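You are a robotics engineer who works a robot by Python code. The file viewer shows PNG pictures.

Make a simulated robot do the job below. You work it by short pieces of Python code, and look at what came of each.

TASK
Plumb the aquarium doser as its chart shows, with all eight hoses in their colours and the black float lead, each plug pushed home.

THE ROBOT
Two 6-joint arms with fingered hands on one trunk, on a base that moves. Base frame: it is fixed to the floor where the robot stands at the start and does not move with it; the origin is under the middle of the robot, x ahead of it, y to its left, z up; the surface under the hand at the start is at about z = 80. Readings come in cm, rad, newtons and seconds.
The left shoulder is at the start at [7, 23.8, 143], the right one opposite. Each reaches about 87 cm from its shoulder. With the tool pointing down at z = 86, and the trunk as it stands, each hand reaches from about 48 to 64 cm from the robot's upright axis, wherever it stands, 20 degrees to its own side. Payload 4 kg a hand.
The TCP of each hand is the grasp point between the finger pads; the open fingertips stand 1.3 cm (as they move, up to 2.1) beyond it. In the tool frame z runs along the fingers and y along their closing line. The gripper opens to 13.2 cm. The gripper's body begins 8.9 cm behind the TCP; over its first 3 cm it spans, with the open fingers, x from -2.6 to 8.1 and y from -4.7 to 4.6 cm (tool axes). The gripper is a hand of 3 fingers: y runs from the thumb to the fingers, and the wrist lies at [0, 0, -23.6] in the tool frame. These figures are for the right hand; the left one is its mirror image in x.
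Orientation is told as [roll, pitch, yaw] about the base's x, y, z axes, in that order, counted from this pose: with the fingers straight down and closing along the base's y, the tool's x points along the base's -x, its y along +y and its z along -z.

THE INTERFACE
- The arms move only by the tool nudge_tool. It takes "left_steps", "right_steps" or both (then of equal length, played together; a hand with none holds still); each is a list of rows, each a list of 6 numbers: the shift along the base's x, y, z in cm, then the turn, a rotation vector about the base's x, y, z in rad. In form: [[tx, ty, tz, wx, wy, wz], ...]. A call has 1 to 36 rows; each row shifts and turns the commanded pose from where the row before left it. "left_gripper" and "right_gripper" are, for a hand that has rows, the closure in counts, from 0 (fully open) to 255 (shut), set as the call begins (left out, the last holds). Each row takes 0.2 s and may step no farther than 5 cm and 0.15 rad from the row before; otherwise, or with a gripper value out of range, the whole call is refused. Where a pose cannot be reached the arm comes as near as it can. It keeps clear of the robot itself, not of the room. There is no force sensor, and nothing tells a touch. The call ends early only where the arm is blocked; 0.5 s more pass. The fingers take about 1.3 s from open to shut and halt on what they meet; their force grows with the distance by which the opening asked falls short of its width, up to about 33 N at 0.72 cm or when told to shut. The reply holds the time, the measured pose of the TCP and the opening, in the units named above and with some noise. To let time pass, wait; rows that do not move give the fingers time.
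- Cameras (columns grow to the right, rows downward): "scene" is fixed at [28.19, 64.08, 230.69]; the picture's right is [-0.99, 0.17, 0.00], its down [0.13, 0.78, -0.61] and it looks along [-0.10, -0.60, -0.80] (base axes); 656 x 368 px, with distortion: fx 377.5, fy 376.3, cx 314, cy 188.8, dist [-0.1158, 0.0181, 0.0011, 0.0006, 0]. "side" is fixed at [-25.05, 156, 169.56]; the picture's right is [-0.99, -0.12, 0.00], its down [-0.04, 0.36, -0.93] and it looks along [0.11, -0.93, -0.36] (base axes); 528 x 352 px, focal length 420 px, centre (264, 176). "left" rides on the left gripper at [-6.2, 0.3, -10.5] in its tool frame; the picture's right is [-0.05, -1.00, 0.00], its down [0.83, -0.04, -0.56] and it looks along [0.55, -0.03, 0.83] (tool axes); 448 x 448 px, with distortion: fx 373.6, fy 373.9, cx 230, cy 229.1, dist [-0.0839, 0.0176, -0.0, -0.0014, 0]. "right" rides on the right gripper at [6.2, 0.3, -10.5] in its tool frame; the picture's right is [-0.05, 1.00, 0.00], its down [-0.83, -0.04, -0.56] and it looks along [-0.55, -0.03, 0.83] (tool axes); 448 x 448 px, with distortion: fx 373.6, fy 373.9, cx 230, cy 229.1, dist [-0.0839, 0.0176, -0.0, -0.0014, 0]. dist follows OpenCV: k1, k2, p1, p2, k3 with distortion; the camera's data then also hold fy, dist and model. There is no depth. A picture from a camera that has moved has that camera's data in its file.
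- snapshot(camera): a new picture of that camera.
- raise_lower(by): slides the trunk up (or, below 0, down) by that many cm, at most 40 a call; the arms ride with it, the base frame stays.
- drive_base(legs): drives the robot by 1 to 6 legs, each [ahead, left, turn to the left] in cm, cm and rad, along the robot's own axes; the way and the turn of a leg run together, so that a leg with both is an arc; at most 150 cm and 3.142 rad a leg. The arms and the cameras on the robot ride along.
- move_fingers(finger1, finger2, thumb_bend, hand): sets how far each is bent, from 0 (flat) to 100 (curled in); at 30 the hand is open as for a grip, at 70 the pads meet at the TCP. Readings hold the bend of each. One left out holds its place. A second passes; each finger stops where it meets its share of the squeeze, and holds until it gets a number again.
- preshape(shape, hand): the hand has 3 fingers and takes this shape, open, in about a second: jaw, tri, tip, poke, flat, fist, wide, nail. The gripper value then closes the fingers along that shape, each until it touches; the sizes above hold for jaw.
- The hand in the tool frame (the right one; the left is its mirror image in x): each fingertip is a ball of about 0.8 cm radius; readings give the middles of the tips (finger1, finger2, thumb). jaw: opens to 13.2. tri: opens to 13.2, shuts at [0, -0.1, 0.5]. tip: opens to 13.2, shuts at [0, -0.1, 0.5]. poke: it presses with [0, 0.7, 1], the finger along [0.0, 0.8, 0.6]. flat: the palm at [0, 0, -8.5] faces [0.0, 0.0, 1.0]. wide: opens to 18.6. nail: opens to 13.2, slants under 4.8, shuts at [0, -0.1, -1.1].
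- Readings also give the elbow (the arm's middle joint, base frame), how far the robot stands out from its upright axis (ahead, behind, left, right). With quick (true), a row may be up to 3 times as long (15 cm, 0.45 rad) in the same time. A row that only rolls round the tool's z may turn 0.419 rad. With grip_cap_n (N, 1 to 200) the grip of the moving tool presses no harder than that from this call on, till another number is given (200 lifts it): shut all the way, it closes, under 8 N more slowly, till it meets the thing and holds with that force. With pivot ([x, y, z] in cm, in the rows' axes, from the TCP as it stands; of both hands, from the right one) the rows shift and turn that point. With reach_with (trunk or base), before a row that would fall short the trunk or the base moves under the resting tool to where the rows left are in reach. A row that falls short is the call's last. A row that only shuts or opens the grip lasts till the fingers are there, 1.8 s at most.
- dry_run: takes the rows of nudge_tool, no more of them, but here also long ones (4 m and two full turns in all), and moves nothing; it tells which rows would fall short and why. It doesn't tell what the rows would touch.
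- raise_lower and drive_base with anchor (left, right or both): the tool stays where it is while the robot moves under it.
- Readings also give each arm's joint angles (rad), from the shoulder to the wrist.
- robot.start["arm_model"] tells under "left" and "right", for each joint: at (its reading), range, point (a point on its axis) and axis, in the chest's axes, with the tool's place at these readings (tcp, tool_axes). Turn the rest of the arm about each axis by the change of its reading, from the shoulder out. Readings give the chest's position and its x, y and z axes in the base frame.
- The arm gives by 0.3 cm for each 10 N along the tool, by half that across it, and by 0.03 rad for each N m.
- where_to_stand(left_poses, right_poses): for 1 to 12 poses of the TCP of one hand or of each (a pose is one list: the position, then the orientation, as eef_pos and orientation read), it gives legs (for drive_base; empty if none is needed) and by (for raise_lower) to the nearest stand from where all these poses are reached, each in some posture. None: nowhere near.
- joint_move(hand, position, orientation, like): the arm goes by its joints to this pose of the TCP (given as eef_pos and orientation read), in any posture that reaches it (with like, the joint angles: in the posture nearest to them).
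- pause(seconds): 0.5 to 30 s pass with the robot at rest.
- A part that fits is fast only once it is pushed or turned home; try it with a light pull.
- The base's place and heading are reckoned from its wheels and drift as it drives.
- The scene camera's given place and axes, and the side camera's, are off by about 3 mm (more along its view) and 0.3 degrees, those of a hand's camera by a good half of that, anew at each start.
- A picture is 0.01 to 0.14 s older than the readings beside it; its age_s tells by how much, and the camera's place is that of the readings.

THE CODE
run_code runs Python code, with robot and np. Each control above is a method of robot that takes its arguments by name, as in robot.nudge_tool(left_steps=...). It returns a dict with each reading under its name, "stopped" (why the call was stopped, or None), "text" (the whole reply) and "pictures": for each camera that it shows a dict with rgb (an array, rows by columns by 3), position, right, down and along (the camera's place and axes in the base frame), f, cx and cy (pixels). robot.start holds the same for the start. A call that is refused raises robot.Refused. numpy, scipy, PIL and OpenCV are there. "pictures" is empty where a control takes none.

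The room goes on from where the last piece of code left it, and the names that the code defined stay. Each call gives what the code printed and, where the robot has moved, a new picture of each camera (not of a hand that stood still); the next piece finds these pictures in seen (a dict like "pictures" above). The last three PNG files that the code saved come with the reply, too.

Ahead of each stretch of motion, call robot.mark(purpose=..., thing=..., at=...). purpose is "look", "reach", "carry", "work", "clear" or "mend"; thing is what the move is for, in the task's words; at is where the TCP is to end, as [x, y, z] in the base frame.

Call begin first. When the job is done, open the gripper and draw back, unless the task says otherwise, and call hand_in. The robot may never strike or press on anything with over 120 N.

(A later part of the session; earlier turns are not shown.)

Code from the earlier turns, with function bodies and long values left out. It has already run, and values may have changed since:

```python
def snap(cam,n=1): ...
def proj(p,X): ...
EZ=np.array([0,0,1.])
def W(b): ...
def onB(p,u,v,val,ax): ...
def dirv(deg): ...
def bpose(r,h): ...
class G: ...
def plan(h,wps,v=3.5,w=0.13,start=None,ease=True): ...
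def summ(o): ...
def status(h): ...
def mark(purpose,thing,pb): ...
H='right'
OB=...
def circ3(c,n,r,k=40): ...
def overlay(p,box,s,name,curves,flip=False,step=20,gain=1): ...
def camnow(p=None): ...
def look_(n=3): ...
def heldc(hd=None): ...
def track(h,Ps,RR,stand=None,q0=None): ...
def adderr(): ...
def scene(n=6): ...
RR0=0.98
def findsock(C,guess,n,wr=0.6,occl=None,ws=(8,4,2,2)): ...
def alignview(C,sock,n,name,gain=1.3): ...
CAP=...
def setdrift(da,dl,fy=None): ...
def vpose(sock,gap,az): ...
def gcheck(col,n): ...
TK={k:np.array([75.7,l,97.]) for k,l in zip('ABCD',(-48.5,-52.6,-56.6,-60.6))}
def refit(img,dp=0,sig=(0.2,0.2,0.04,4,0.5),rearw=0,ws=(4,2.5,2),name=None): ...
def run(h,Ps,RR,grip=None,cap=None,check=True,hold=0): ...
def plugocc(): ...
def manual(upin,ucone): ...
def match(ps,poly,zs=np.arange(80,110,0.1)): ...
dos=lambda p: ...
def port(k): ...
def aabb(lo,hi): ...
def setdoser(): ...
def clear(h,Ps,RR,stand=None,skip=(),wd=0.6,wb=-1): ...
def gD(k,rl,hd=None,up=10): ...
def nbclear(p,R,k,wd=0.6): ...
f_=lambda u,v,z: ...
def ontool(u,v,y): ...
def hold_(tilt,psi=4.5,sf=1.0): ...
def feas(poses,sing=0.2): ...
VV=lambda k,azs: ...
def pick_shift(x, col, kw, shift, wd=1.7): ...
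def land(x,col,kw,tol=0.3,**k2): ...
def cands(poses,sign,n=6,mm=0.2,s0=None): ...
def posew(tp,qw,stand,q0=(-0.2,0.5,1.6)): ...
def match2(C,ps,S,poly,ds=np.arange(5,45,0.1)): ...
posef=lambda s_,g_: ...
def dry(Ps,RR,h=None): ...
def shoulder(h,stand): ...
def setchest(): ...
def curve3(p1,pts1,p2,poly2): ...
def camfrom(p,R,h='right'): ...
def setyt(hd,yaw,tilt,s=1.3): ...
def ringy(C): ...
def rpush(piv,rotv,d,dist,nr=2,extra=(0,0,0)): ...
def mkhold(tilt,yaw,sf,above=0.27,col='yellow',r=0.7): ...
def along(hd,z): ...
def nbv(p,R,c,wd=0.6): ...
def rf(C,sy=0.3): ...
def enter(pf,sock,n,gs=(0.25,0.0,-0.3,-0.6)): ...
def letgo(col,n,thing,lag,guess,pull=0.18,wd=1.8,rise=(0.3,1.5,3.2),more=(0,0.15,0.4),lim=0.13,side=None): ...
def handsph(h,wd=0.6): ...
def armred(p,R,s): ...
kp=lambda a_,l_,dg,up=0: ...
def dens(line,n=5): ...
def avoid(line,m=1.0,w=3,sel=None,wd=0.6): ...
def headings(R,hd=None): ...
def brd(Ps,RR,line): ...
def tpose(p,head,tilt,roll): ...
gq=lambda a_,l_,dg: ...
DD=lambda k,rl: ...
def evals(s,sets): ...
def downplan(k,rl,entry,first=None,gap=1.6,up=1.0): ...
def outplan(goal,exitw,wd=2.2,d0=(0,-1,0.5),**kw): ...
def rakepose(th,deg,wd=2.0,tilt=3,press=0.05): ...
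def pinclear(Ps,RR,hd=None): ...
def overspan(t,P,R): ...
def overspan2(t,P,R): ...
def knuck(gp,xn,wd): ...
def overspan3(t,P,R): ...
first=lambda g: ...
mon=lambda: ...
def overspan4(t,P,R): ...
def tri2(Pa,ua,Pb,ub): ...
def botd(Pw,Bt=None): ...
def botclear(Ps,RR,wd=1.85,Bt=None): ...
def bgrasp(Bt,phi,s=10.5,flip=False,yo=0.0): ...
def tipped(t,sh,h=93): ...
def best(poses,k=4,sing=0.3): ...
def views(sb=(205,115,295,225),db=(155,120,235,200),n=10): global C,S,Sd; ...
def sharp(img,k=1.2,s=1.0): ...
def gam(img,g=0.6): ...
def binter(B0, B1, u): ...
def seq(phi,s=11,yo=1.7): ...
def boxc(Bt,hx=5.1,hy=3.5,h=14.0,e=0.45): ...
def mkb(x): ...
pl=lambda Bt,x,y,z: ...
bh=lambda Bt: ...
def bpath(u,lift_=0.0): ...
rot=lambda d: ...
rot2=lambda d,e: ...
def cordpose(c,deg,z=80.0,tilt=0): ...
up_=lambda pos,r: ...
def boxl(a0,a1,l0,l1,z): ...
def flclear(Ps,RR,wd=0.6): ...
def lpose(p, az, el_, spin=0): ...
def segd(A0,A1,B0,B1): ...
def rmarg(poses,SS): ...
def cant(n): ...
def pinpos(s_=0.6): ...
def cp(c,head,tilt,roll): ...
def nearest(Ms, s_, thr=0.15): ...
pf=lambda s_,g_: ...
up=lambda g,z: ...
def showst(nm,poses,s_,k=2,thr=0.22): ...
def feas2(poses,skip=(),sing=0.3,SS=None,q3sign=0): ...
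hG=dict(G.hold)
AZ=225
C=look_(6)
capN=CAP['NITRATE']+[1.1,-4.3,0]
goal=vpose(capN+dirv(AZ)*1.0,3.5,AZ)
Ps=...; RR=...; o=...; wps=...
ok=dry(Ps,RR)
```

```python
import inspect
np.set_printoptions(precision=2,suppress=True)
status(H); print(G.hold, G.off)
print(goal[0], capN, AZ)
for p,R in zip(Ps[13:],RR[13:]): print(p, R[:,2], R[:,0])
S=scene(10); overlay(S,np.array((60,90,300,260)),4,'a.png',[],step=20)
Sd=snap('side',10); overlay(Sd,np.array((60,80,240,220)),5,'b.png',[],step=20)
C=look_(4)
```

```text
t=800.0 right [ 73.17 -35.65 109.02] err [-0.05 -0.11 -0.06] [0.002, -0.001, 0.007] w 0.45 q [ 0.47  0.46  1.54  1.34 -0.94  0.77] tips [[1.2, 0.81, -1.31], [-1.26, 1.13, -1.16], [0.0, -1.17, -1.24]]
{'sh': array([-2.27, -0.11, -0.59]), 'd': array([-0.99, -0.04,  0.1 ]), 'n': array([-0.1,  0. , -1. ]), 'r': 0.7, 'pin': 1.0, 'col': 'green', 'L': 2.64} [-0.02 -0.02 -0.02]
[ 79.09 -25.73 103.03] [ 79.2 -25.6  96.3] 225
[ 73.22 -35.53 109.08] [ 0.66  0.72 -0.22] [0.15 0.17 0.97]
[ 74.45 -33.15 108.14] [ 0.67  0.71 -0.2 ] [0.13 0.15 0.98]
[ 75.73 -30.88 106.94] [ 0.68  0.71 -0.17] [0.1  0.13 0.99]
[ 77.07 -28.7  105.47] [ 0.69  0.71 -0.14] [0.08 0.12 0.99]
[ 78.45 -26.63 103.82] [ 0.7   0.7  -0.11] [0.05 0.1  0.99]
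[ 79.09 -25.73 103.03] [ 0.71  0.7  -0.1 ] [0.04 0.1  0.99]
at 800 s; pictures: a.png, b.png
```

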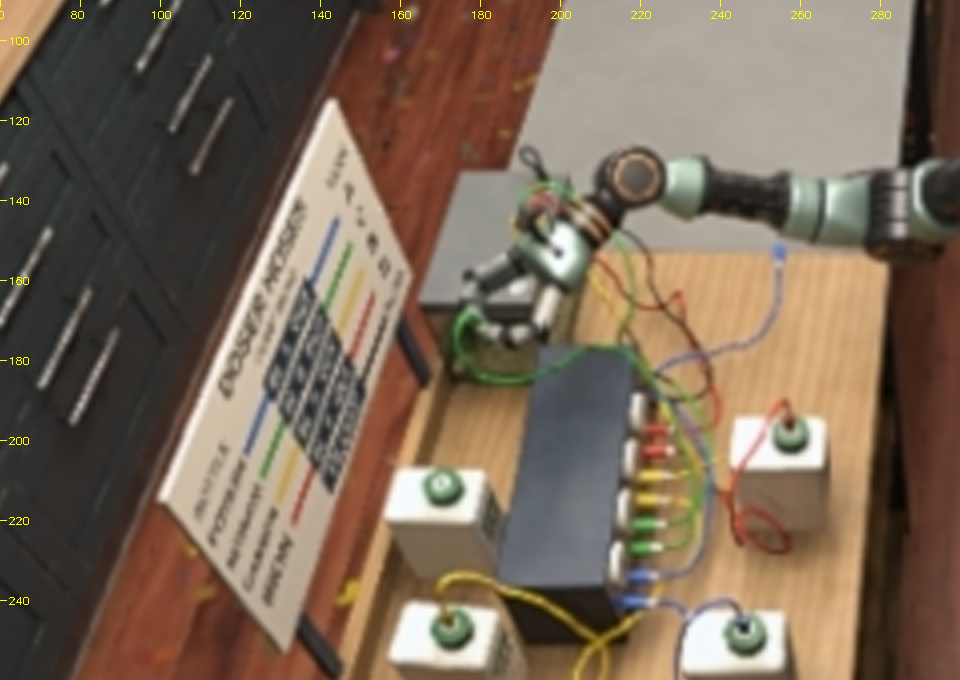

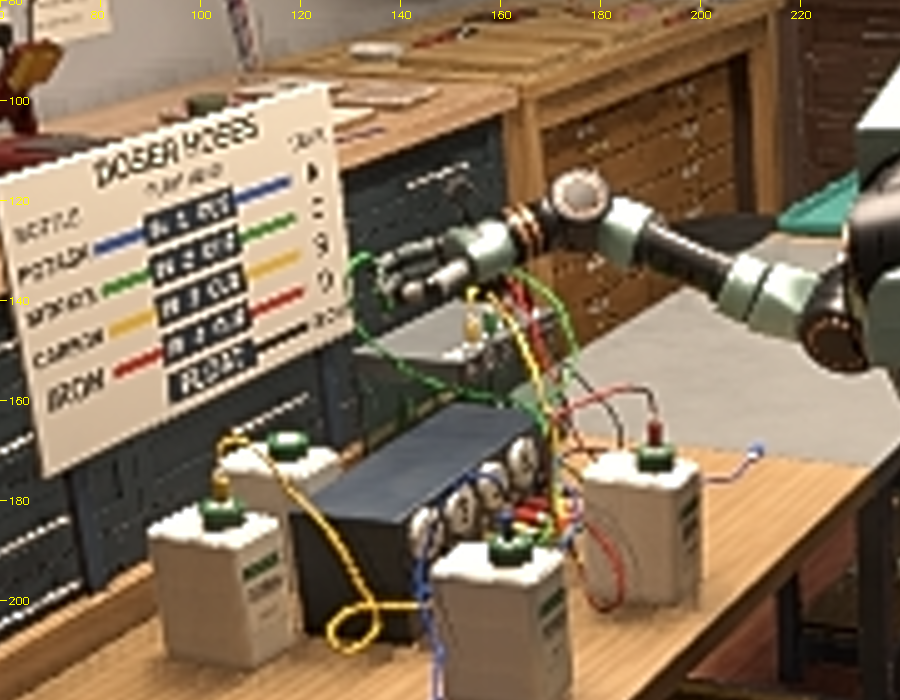

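```python
C=look_(6)
overlay(C,np.array((0,0,448,448)),2,'a.png',[proj(C,W(capN))],gain=1.1,step=40)
print(proj(C,W(capN)))
```

```text
[209.   227.18]
at 800 s; pictures: a.png
```

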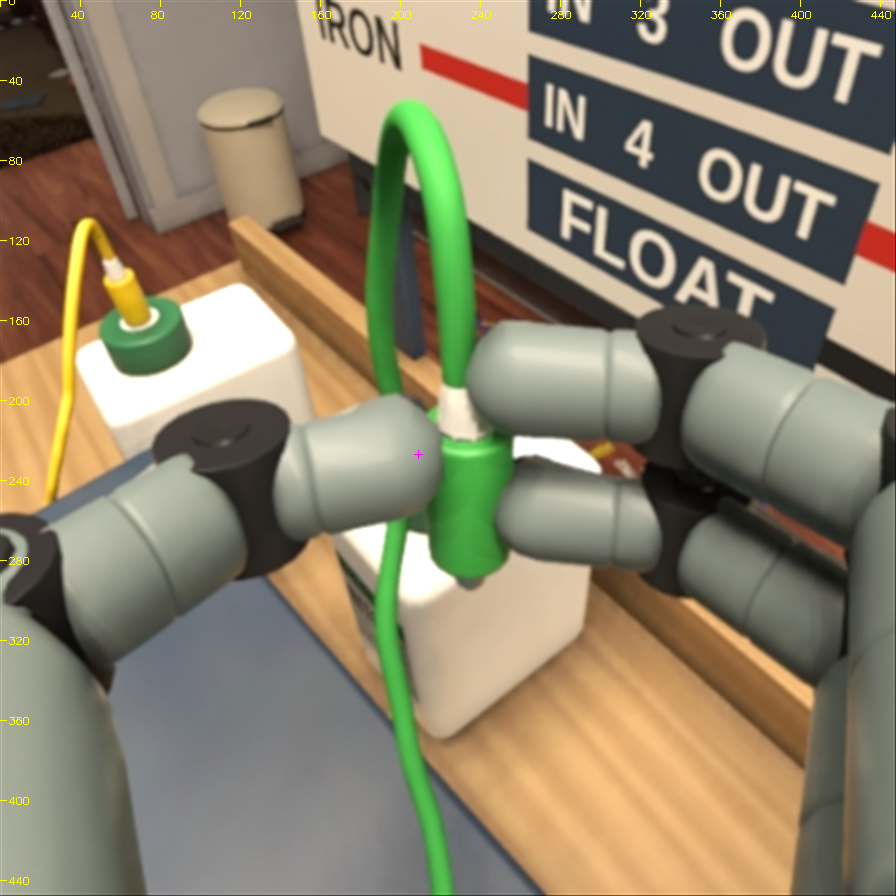

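```python
sc=np.array([(176.5,167),(174.3,172),(174,177),(177,183),(182,185),(187,185.2),(196,184),(204,180),(211,177),(217,178)])
sd=np.array([(133,131.5),(130.5,132),(129,137),(131,144),(138,151),(146,156),(154,159),(162,160),(168,163)])
from scipy.interpolate import interp1d
f=interp1d(np.arange(len(sd)),sd,axis=0);dd=f(np.linspace(0,len(sd)-1,200))
for u in sc:
    r_=[tri2(S,u,Sd,v) for v in dd];i=int(np.argmin([x[1] for x in r_]));print(u,dd[i],r_[i][0],round(r_[i][1],2), 'hc',proj(C,W(r_[i][0]+np.r_[0.5,-4,0])))
print(G.dr)
```

```text
[176.5 167. ] [139.13 151.7 ] [ 81.1  -44.6   97.27] 0.05 hc [538.5  419.38]
[174.3 172. ] [133.92 146.92] [ 78.94 -37.27 102.45] 0.02 hc [423.08 305.51]
[174. 177.] [129.82 139.88] [ 75.24 -29.22 108.94] 0.0 hc [240.06 149.63]
[177. 183.] [129.02 137.07] [ 71.56 -23.53 112.28] 0.2 hc [61.02 58.51]
[182. 185.] [133.36 146.36] [ 71.95 -26.92 106.45] 0.01 hc [150.6  209.13]
[187.  185.2] [137.86 150.86] [ 71.07 -29.1  103.47] 0.05 hc [175.33 289.86]
[196. 184.] [146.52 156.2 ] [ 68.75 -32.78  99.61] 0.02 hc [197.66 415.17]
[204. 180.] [155.21 159.15] [ 66.66 -37.39  96.67] 0.04 hc [236.02 547.05]
[211. 177.] [162.21 160.11] [ 64.13 -40.14  95.49] 0.05 hc [238.1  661.08]
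[217. 178.] [166.79 162.4 ] [ 61.62 -40.48  94.32] 0.0 hc [198.8  728.39]
[-0.4 -3.9  0. ]
at 800 s; pictures: none, as the robot has not moved
```

```python
g2=vpose(capN+dirv(225)*1.0+dirv(135)*0.6,4.0,225)
mark('carry','green hose plug to NITRATE bottle',g2[0])
Ps,RR=plan(H,[(np.array([75.4,-30.4,107.2]),RR[15]),g2],v=2.2)
print(len(Ps),dry(Ps,RR))
run(H,Ps,RR);status(H);adderr()
views((150,150,240,250),(95,125,185,205))
overlay(C,np.array((60,40,400,448)),2.3,'c.png',[proj(C,W(capN))],gain=1.1,step=40)
```

```text
7 True
t=801.7 right [ 78.3 -25.5 103.5] err [-0.36 -0.2  -0.03] [0.005, -0.0, 0.008] w 0.45 q [ 0.57  0.13  1.21  1.32 -0.73  0.36] tips [[1.2, 0.81, -1.31], [-1.26, 1.13, -1.16], [0.0, -1.17, -1.24]]
at 802 s; pictures: scene, right, side, a.png, b.png, c.png
```

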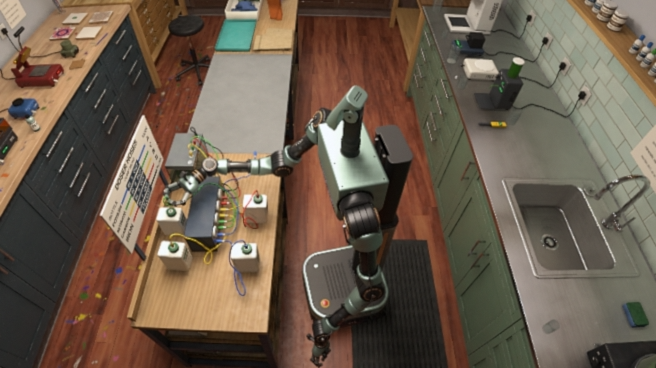

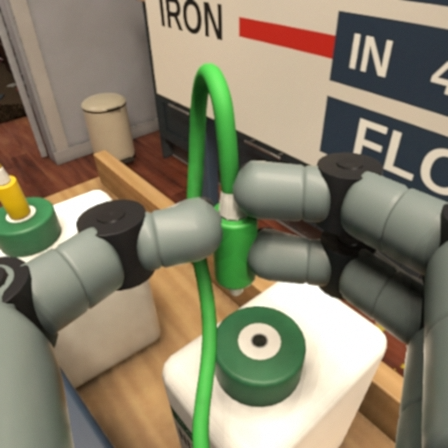

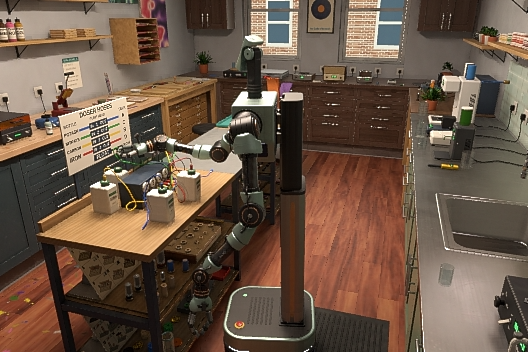

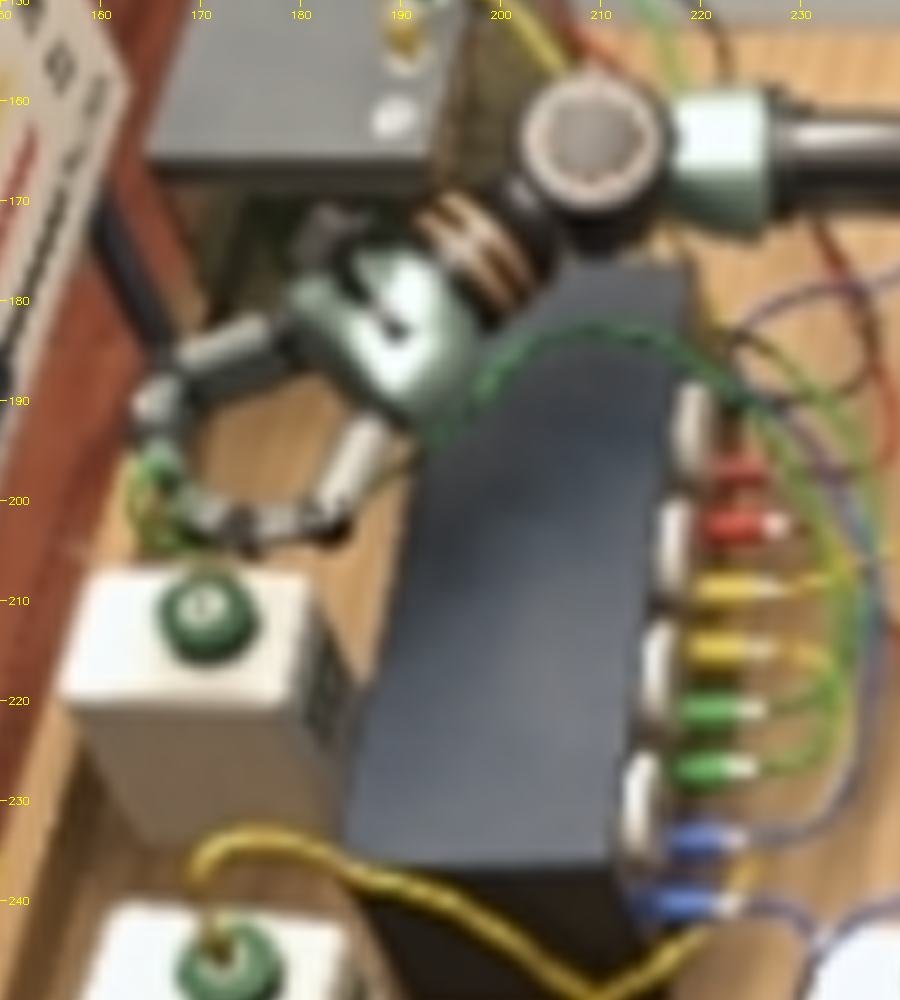

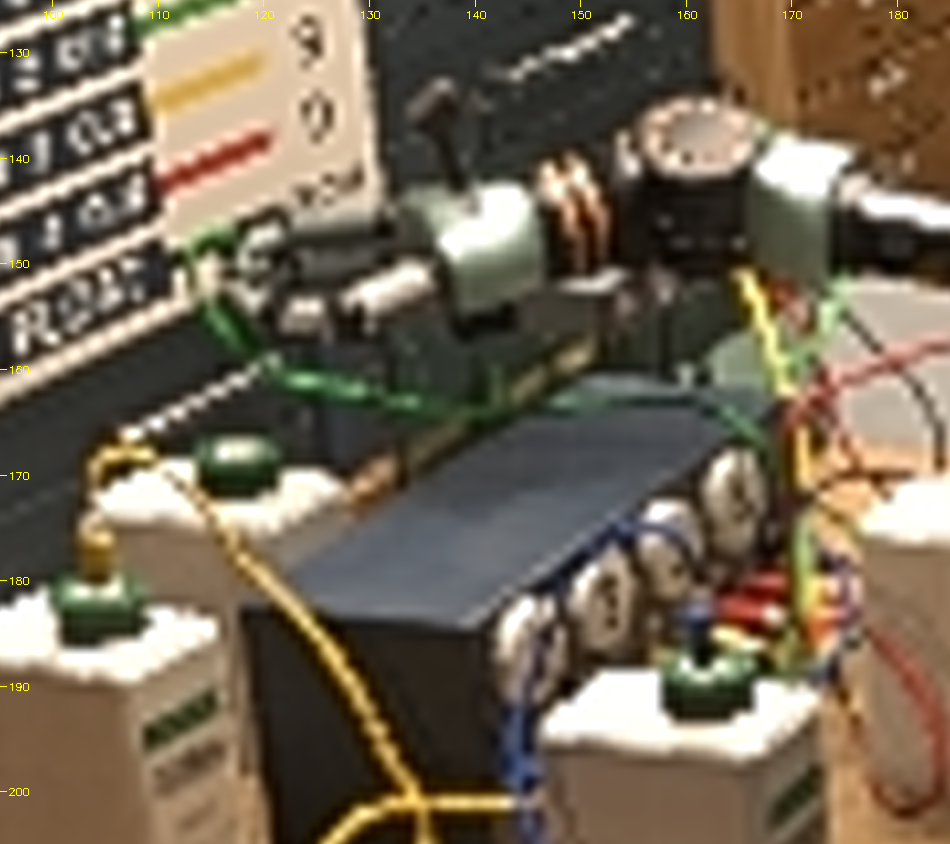

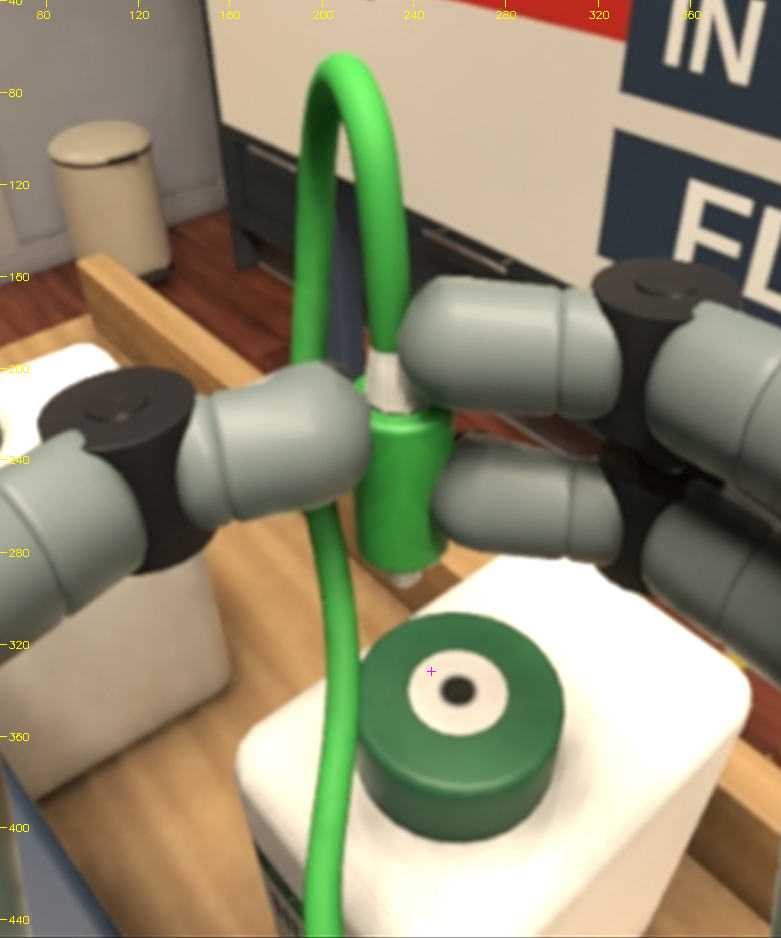

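```python
robot.pause(seconds=0.5) if False else None
C=look_(8)
print(bpose(G.r,H)[0]-G.cmd[H][0], G.errs[-6:], G.off)
```

```text
[-0.36 -0.2  -0.03] [array([-0.06, -0.12, -0.13]), array([0.02, 0.08, 0.08]), array([-0.36, -0.2 , -0.03])] [-0.13 -0.08 -0.03]
at 802 s; pictures: none, as the robot has not moved
```

```python
r=robot.snapshot(camera='right');print(r['text'][:600]);print([k for k in r])
```

```text
taken
['stopped', 'text', 'taken', 'pictures']
at 802 s; pictures: none, as the robot has not moved
```

```python
p_=snap('right',12); c0=camfrom(G.cmd[H][0],G.cmd[H][1]); print(np.array(p_['position'])-c0['position'], np.array(p_['along'])-c0['along'])
G.errs=G.errs[:-1]; G.off=np.array([-0.05,-0.05,-0.03])
C=camnow(p_)
gN=onB(C,259.3,340.5,96.25,2);print(gN)
sock,E=findsock(C,gN,EZ,wr=0.7,occl=plugocc(),ws=(12,6,3,2));print(sock)
h_old=dict(G.hold)
refit(C,dp=0,sig=(0.3,0.1,0.02,0.3,0.05),ws=(4,2))
im=overlay(C,np.array((190,170,300,380)),5,'a.png',heldc()+[proj(C,circ3(W(sock),W(EZ),RR0))],gain=1.2,step=10)
im=overlay(C,np.array((190,170,300,380)),5,'b.png',[],gain=1.2,step=10)
```

```text
[-0.22 -0.21 -0.19] [-0.  0.  0.]
[ 79.34 -26.26  96.25]
ring [ 79.34 -26.24  96.25   0.99] by radius [ 79.29 -26.27  96.34] res 0.05 n 48
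[ 79.31 -26.26  96.31]
refit [ 0.02  0.02 -0.    0.06 -0.   -0.01] rms 0.30 n 22 sh [-2.3  -0.08 -0.59] d [-0.99 -0.04  0.1 ]
at 802 s; pictures: a.png, b.png
```

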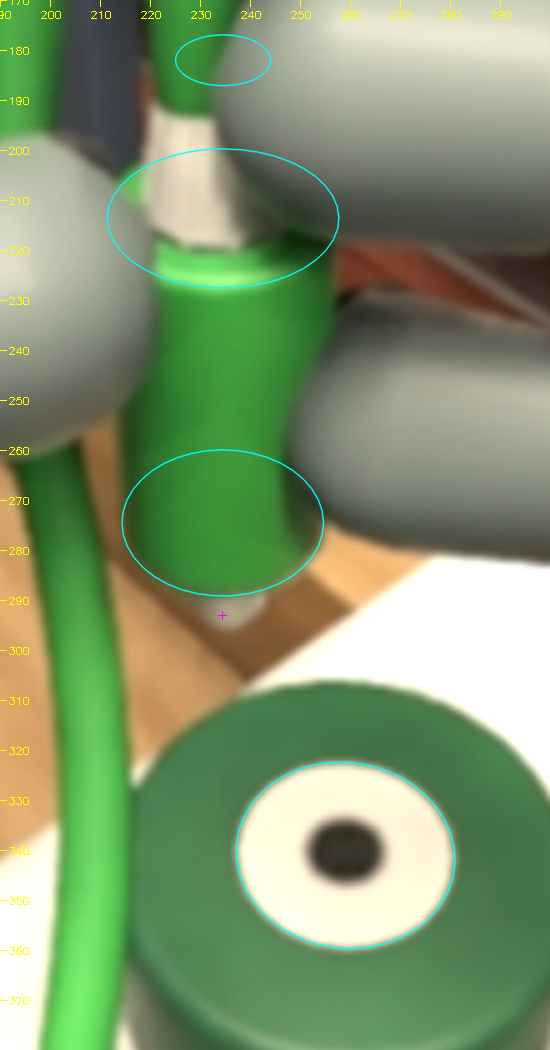

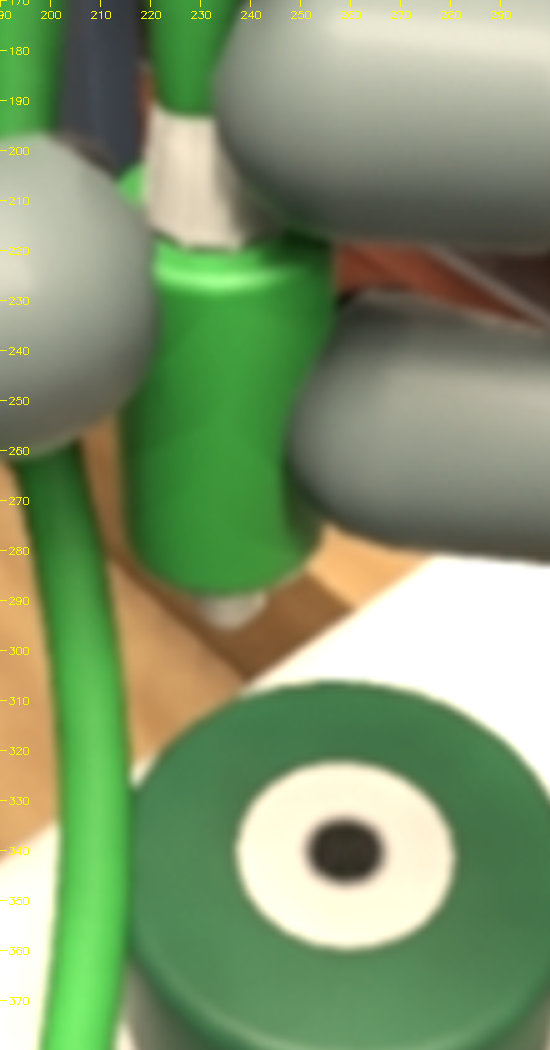

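```python
rf(C); print(G.hold['d'])
refit(C,dp=-2.8,sig=(0.3,0.1,0.02,0.3,0.05),ws=(4,2))
manual(236,229.5)
print(G.hold)
im=overlay(C,np.array((190,170,280,310)),7,'a.png',heldc(),gain=1.2,step=10)
```

```text
refit2 [-0.02  0.   -0.    0.02] dpitch 1.4 res 0.02 sh [-2.27 -0.08 -0.63]
tips s [3.55 1.1  2.26] above [0.43 0.46 0.45] yaw 2.4 tilt 4.1
[-1.   -0.04  0.07]
refit [ 0.06 -0.   -0.    0.09 -0.   -0.01] rms 0.27 n 22 sh [-2.32 -0.09 -0.55] d [-0.99 -0.04  0.12]
manual [0.02 0.04]
tips s [3.58 1.12 2.39] above [0.33 0.48 0.4 ] yaw -0.0 tilt 6.9
{'sh': array([-2.32, -0.07, -0.55]), 'd': array([-0.99,  0.  ,  0.12]), 'n': array([-0.12,  0.  , -0.99]), 'r': 0.7, 'pin': 1.0, 'col': 'green', 'L': 2.64}
at 802 s; pictures: a.png
```

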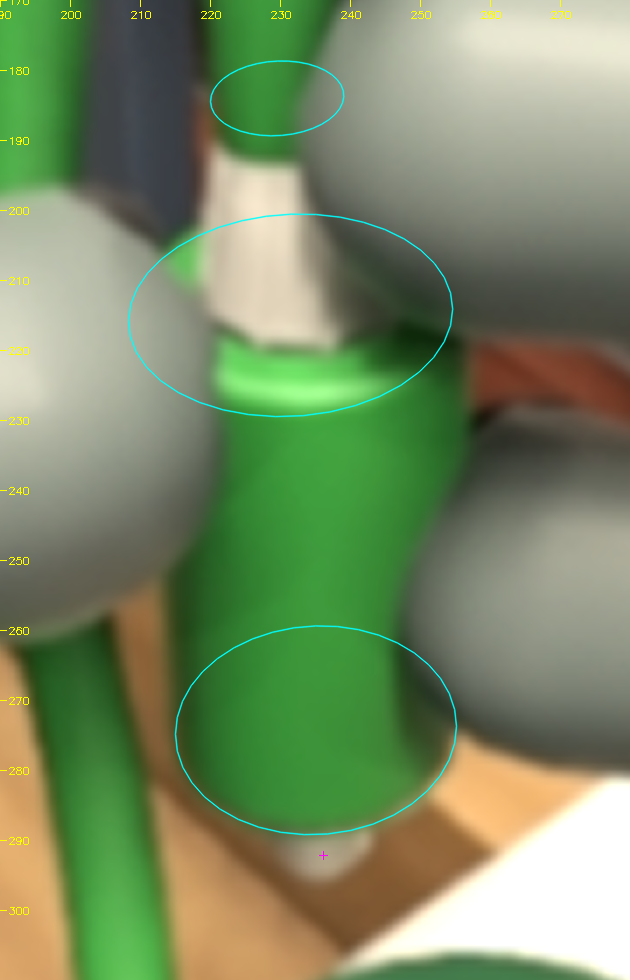

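```python
refit(C,dp=0.8,sig=(0.3,0.1,0.02,0.3,0.05),ws=(4,2));manual(235.3,231.5)
pf=lambda s,g: vpose(s,g,AZ)
print(OB if len(str(OB))<1500 else list(OB)[:20])
for g in (0.5,-1.0):
    p,R=pf(sock,g);print(p,R[:,2],'wrist',p+R@np.array([0,0,-23.6]))
```

```text
refit [-0.04  0.01 -0.   -0.75 -0.    0.  ] rms 0.45 n 21 sh [-2.28 -0.05 -0.58] d [-0.99 -0.01  0.11]
manual [-0.02 -0.  ]
tips s [3.56 1.1  2.32] above [0.36 0.47 0.42] yaw 1.0 tilt 6.1
['table', 'doser', 'heads', 'tank', 'FR', 'FL', 'BL', 'BR', 'cFR', 'cFL', 'cBL', 'cBR', 'chart', 'rail', 'pF', 'pI', 'pD', 'rD', 'doser1', 'doser2']
[ 79.96 -25.66 100.05] [ 0.71  0.7  -0.11] wrist [ 63.32 -42.21 102.56]
[ 79.96 -25.66  98.55] [ 0.71  0.7  -0.11] wrist [ 63.32 -42.21 101.06]
at 802 s; pictures: none, as the robot has not moved
```

```python
print(tri2(S,(208.6,163.8),Sd,(160.7,138.0)))
p,R=G.cmd[H];print(p+R@np.array([0,0,-23.6]))
wc=tri2(S,(208.6,163.8),Sd,(160.7,138.0))[0]
Sd=snap('side',16)
wz=(p+R@np.array([0,0,-23.6]))[2];ax=R[:,0]
cen=wc-ax*(wc[2]-wz)/ax[2]
cs=[proj(Sd,circ3(W(cen+ax*h),W(ax),3.2)) for h in (wc[2]-wz,-(wc[2]-wz))]+[proj(Sd,W(np.r_[cen[:2],94]))]
overlay(Sd,np.array((130,125,190,175)),16,'a.png',cs,step=10,gain=2.2)
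print(clear(H,*[np.array(x) for x in zip(pf(sock,0.5),pf(sock,-1.0))]))
```

```text
(array([ 61.63, -36.54, 109.09]), np.float64(0.10317276920170143))
[ 61.95 -41.81 105.79]
{'cBR': (-0.0, 1, 1), 'BR': (2.5, 1, 1), 'sp2': (3.4, 1, 29), 'pI': (3.7, 1, 48), 'heads': (3.04, 1, 29), 'doser': (1.76, 1, 29)}
at 802 s; pictures: a.png
```

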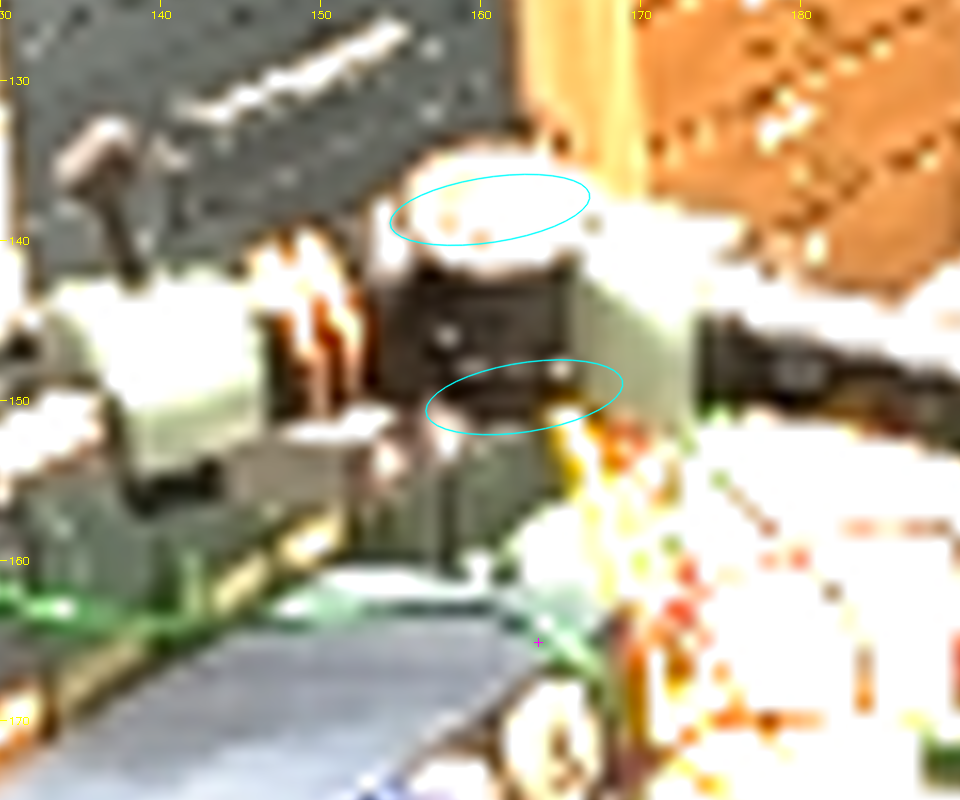

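```python
g1=pf(sock+dirv(135)*0.45,1.7);g0=pf(sock,0.5)
g1=(g1[0]-G.off,g1[1]) if False else g1
Ps,RR=plan(H,[g1,g0],v=1.0)
print(len(Ps),dry(Ps,RR))
mark('carry','green hose plug to NITRATE bottle',g0[0])
run(H,Ps,RR,hold=1);status(H);adderr()
C=look_(8)
sock2,E=findsock(C,sock,EZ,wr=0.7,occl=plugocc(),ws=(12,6,3,2));print(sock2)
alignview(C,sock2,EZ,'a.png')
Sd=snap('side',10); overlay(Sd,np.array((95,125,185,205)),10,'b.png',[],step=10)
```

```text
5 True
t=803.6 right [ 79.63 -25.82 100.1 ] err [-0.33 -0.16  0.05] [0.0, -0.006, 0.004] w 0.45 q [ 0.62  0.13  1.02  1.46 -0.72  0.19] tips [[1.2, 0.81, -1.31], [-1.26, 1.13, -1.16], [0.0, -1.17, -1.24]]
ring [ 79.13 -26.11  96.31   0.98] by radius [ 79.15 -26.09  96.28] res 0.10 n 37
[ 79.14 -26.1   96.29]
gap 0.56 miss [ 0.1  -0.18  0.  ]
at 804 s; pictures: scene, right, side, a.png, b.png
```

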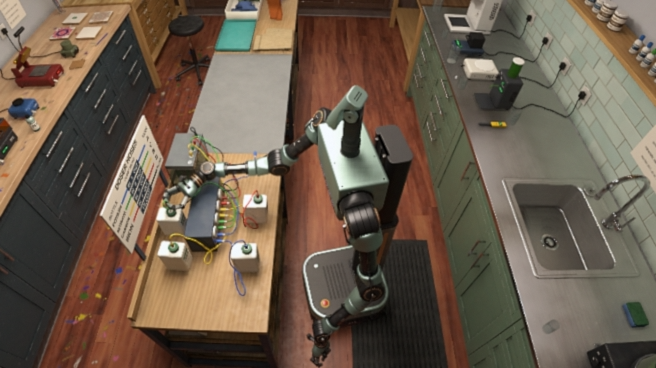

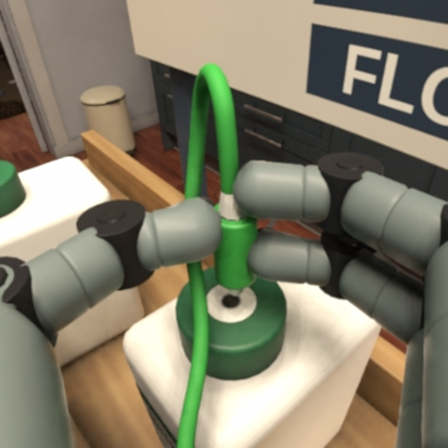

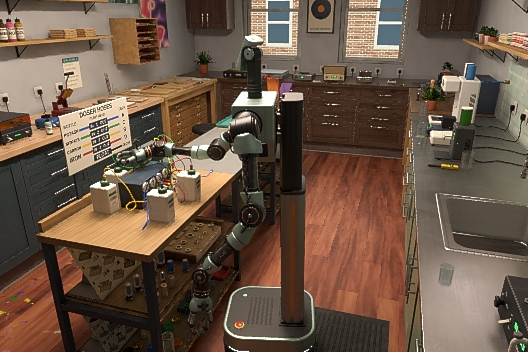

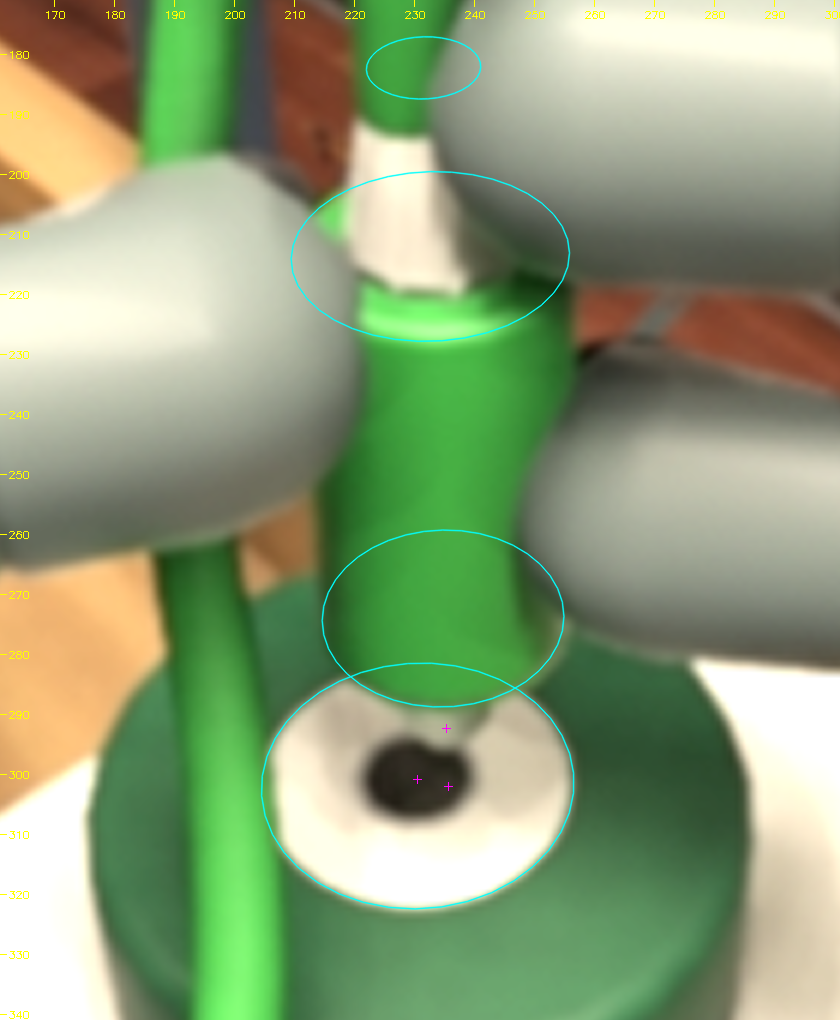

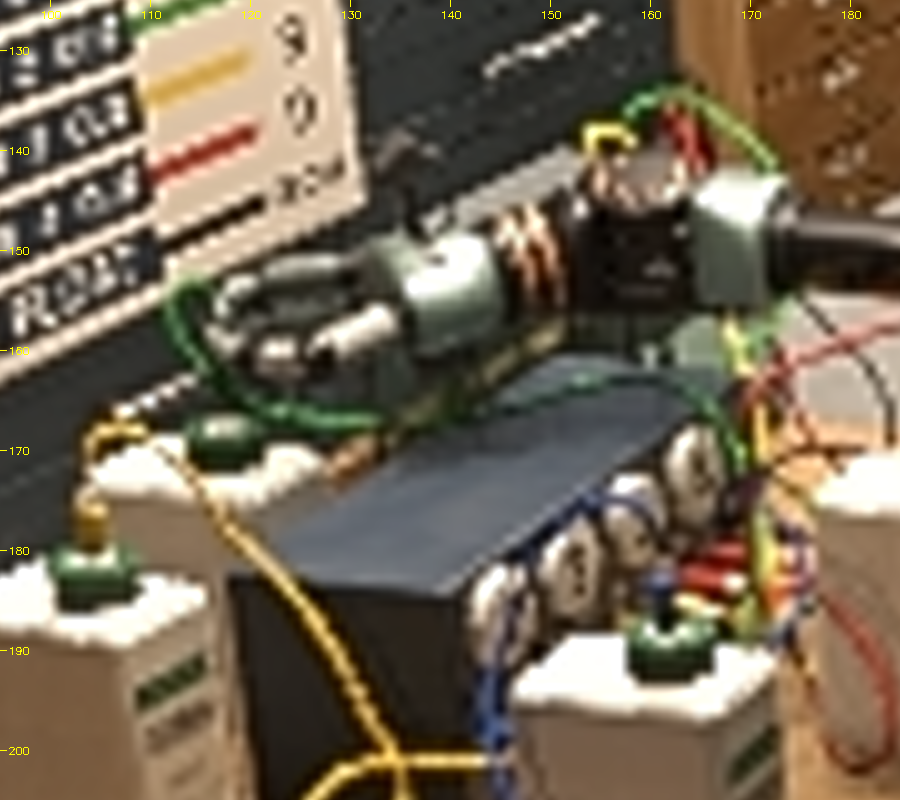

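```python
sock=sock2
mark('work','green hose plug into NITRATE bottle',pf(sock,-1.0)[0])
gs=[pf(sock,g) for g in (0.35,0.15)]
run(H,np.array([g[0] for g in gs]),np.array([g[1] for g in gs]),hold=1);status(H)
C=look_(8)
sock2,E=findsock(C,sock,EZ,wr=0.7,occl=plugocc(),ws=(8,4,3,2));print(sock2)
alignview(C,sock2,EZ,'a.png');
```

```text
t=804.4 right [ 79.74 -25.63  99.52] err [-0.13 -0.15 -0.13] [-0.001, -0.004, 0.007] w 0.45 q [ 0.62  0.13  1.    1.47 -0.72  0.17] tips [[1.2, 0.81, -1.31], [-1.26, 1.13, -1.16], [0.0, -1.17, -1.24]]
ring [ 79.13 -26.17  96.29   0.99] by radius [ 79.08 -26.22  96.38] res 0.05 n 35
[ 79.1  -26.2   96.35]
gap 0.09 miss [0.04 0.11 0.  ]
at 804 s; pictures: scene, right, side, a.png
```

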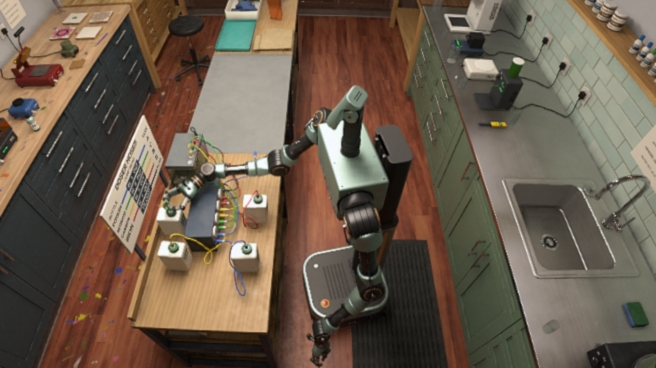

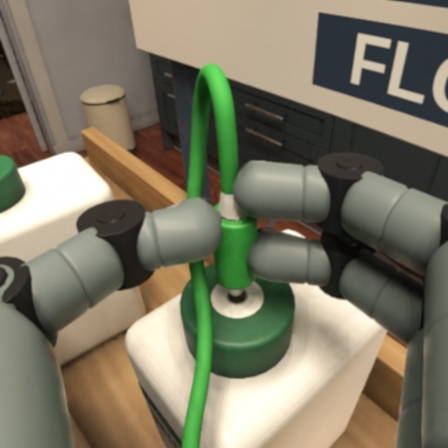

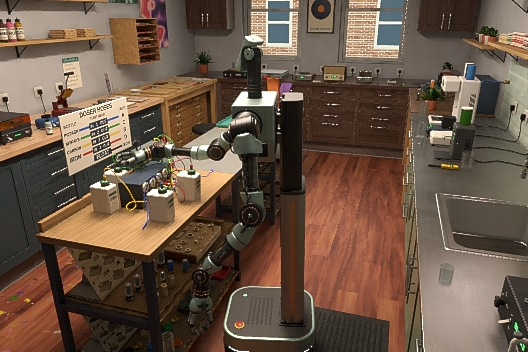

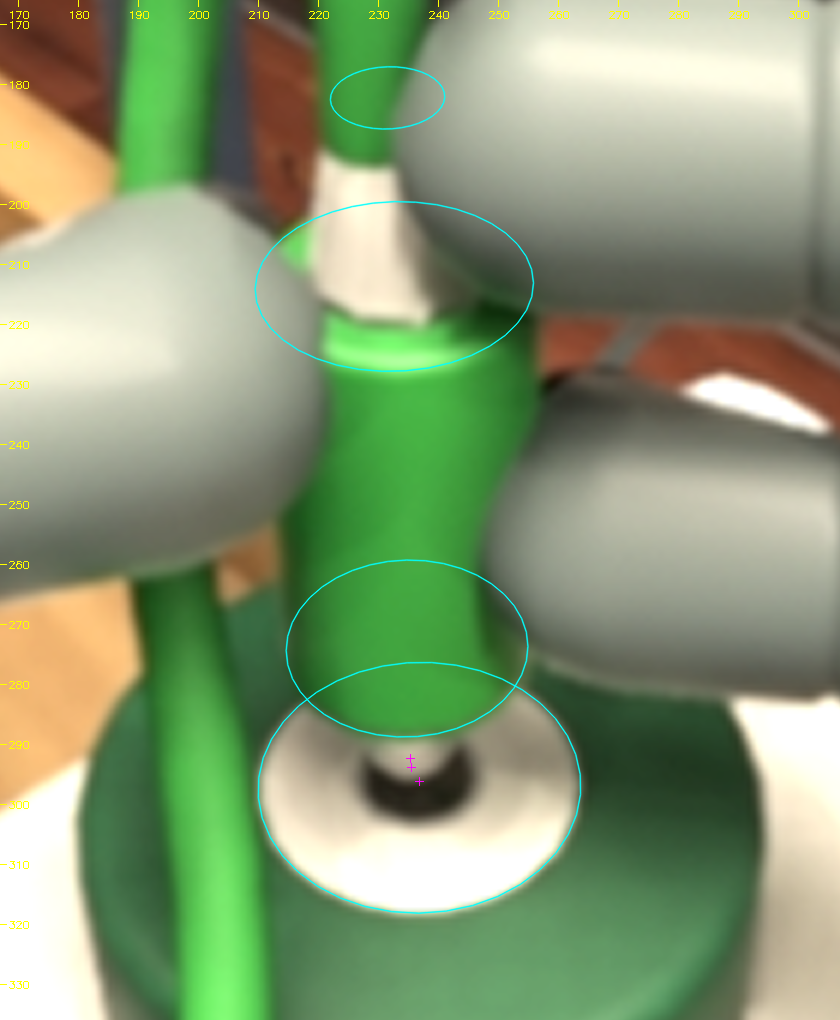

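```python
sock=np.array([79.11,-26.17,96.32])
gs=[pf(sock,g) for g in (-0.05,-0.3,-0.6)]
run(H,np.array([g[0] for g in gs]),np.array([g[1] for g in gs]),hold=1);status(H)
C=look_(8)
sock2,E=findsock(C,sock,EZ,wr=0.7,occl=plugocc(),ws=(8,4,3,2));print(sock2)
alignview(C,sock2,EZ,'a.png');
```

```text
t=805.4 right [ 79.89 -25.64  99.01] err [ 0.06 -0.09  0.08] [-0.0, -0.006, 0.009] w 0.4 q [ 0.63  0.13  0.97  1.5  -0.72  0.12] tips [[1.2, 0.81, -1.31], [-1.26, 1.13, -1.16], [0.0, -1.17, -1.24]]
ring [ 78.9  -26.3   96.32   0.97] by radius [ 78.94 -26.26  96.25] res 0.05 n 30
[ 78.93 -26.27  96.27]
gap -0.55 miss [0.18 0.1  0.  ]
at 805 s; pictures: scene, right, side, a.png
```

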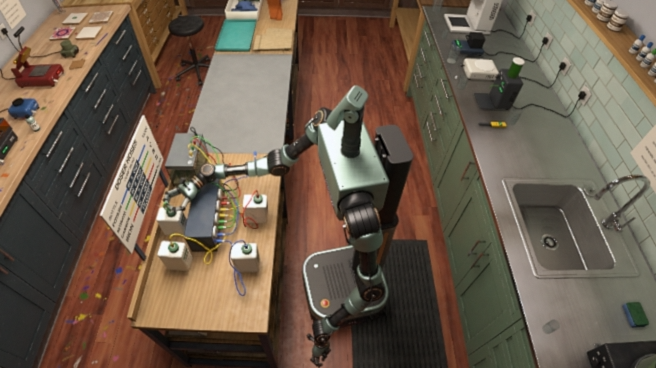

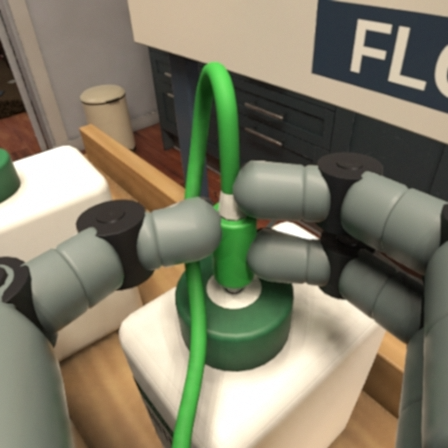

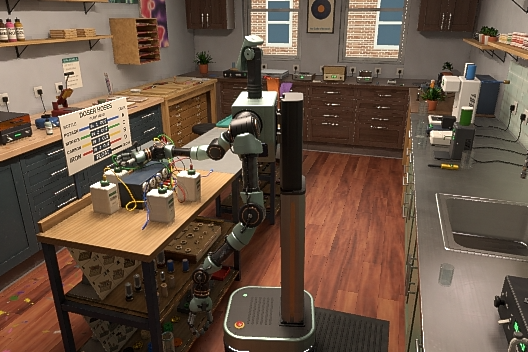

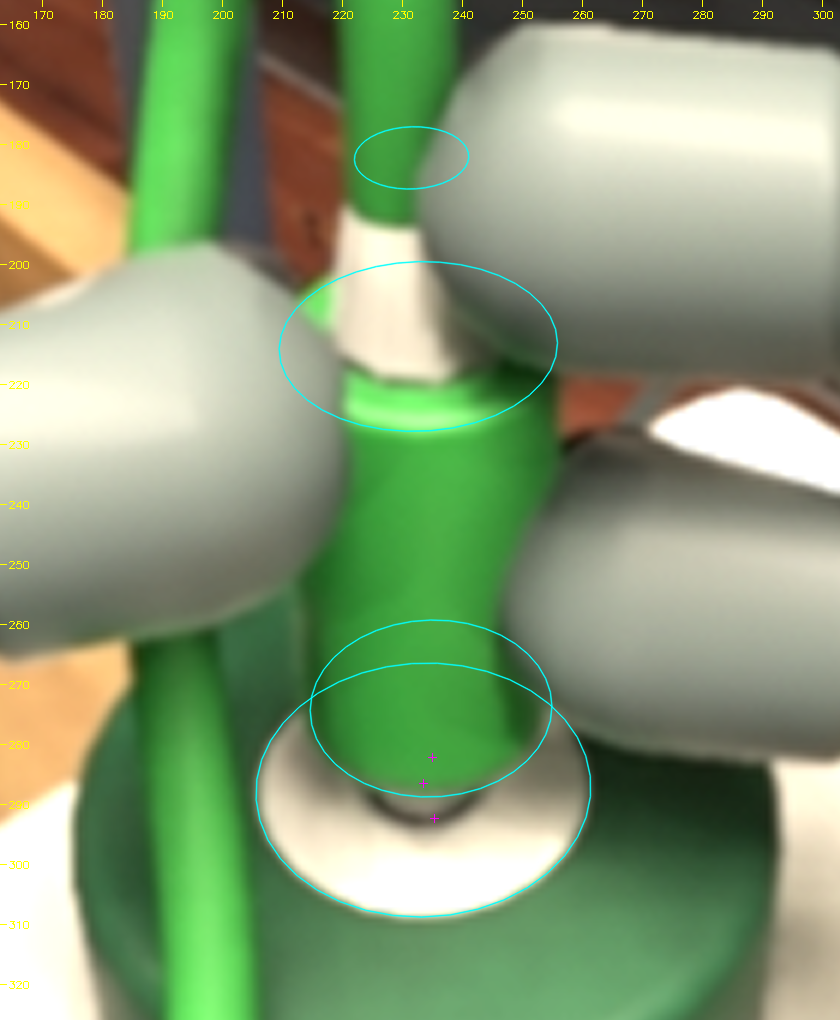

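```python
rpush(sock,[0,0,0],-EZ,0.8,nr=3,extra=(-0.07,-0.03,0))
C,x,y=gcheck('green',EZ)
```

```text
t=806.5 right [ 79.84 -25.72  98.46] err [ 0.07 -0.14  0.33] [0.003, -0.009, 0.009] w 0.36 q [ 0.63  0.13  0.94  1.53 -0.72  0.08] tips [[1.2, 0.81, -1.31], [-1.26, 1.13, -1.16], [0.0, -1.17, -1.24]]
refit2 [-0.09 -0.06 -0.   -1.46] dpitch 0.8 res 0.02 sh [-2.19 -0.13 -0.61]
tips s [3.48 1.03 2.19] above [0.39 0.47 0.43] yaw 2.4 tilt 5.3
ring [ 78.97 -26.18  95.93   0.99] gap 0.114 lat -0.010 r 0.687 yaw 1.1 rms 0.45
at 806 s; pictures: scene, right, side, a.png
```

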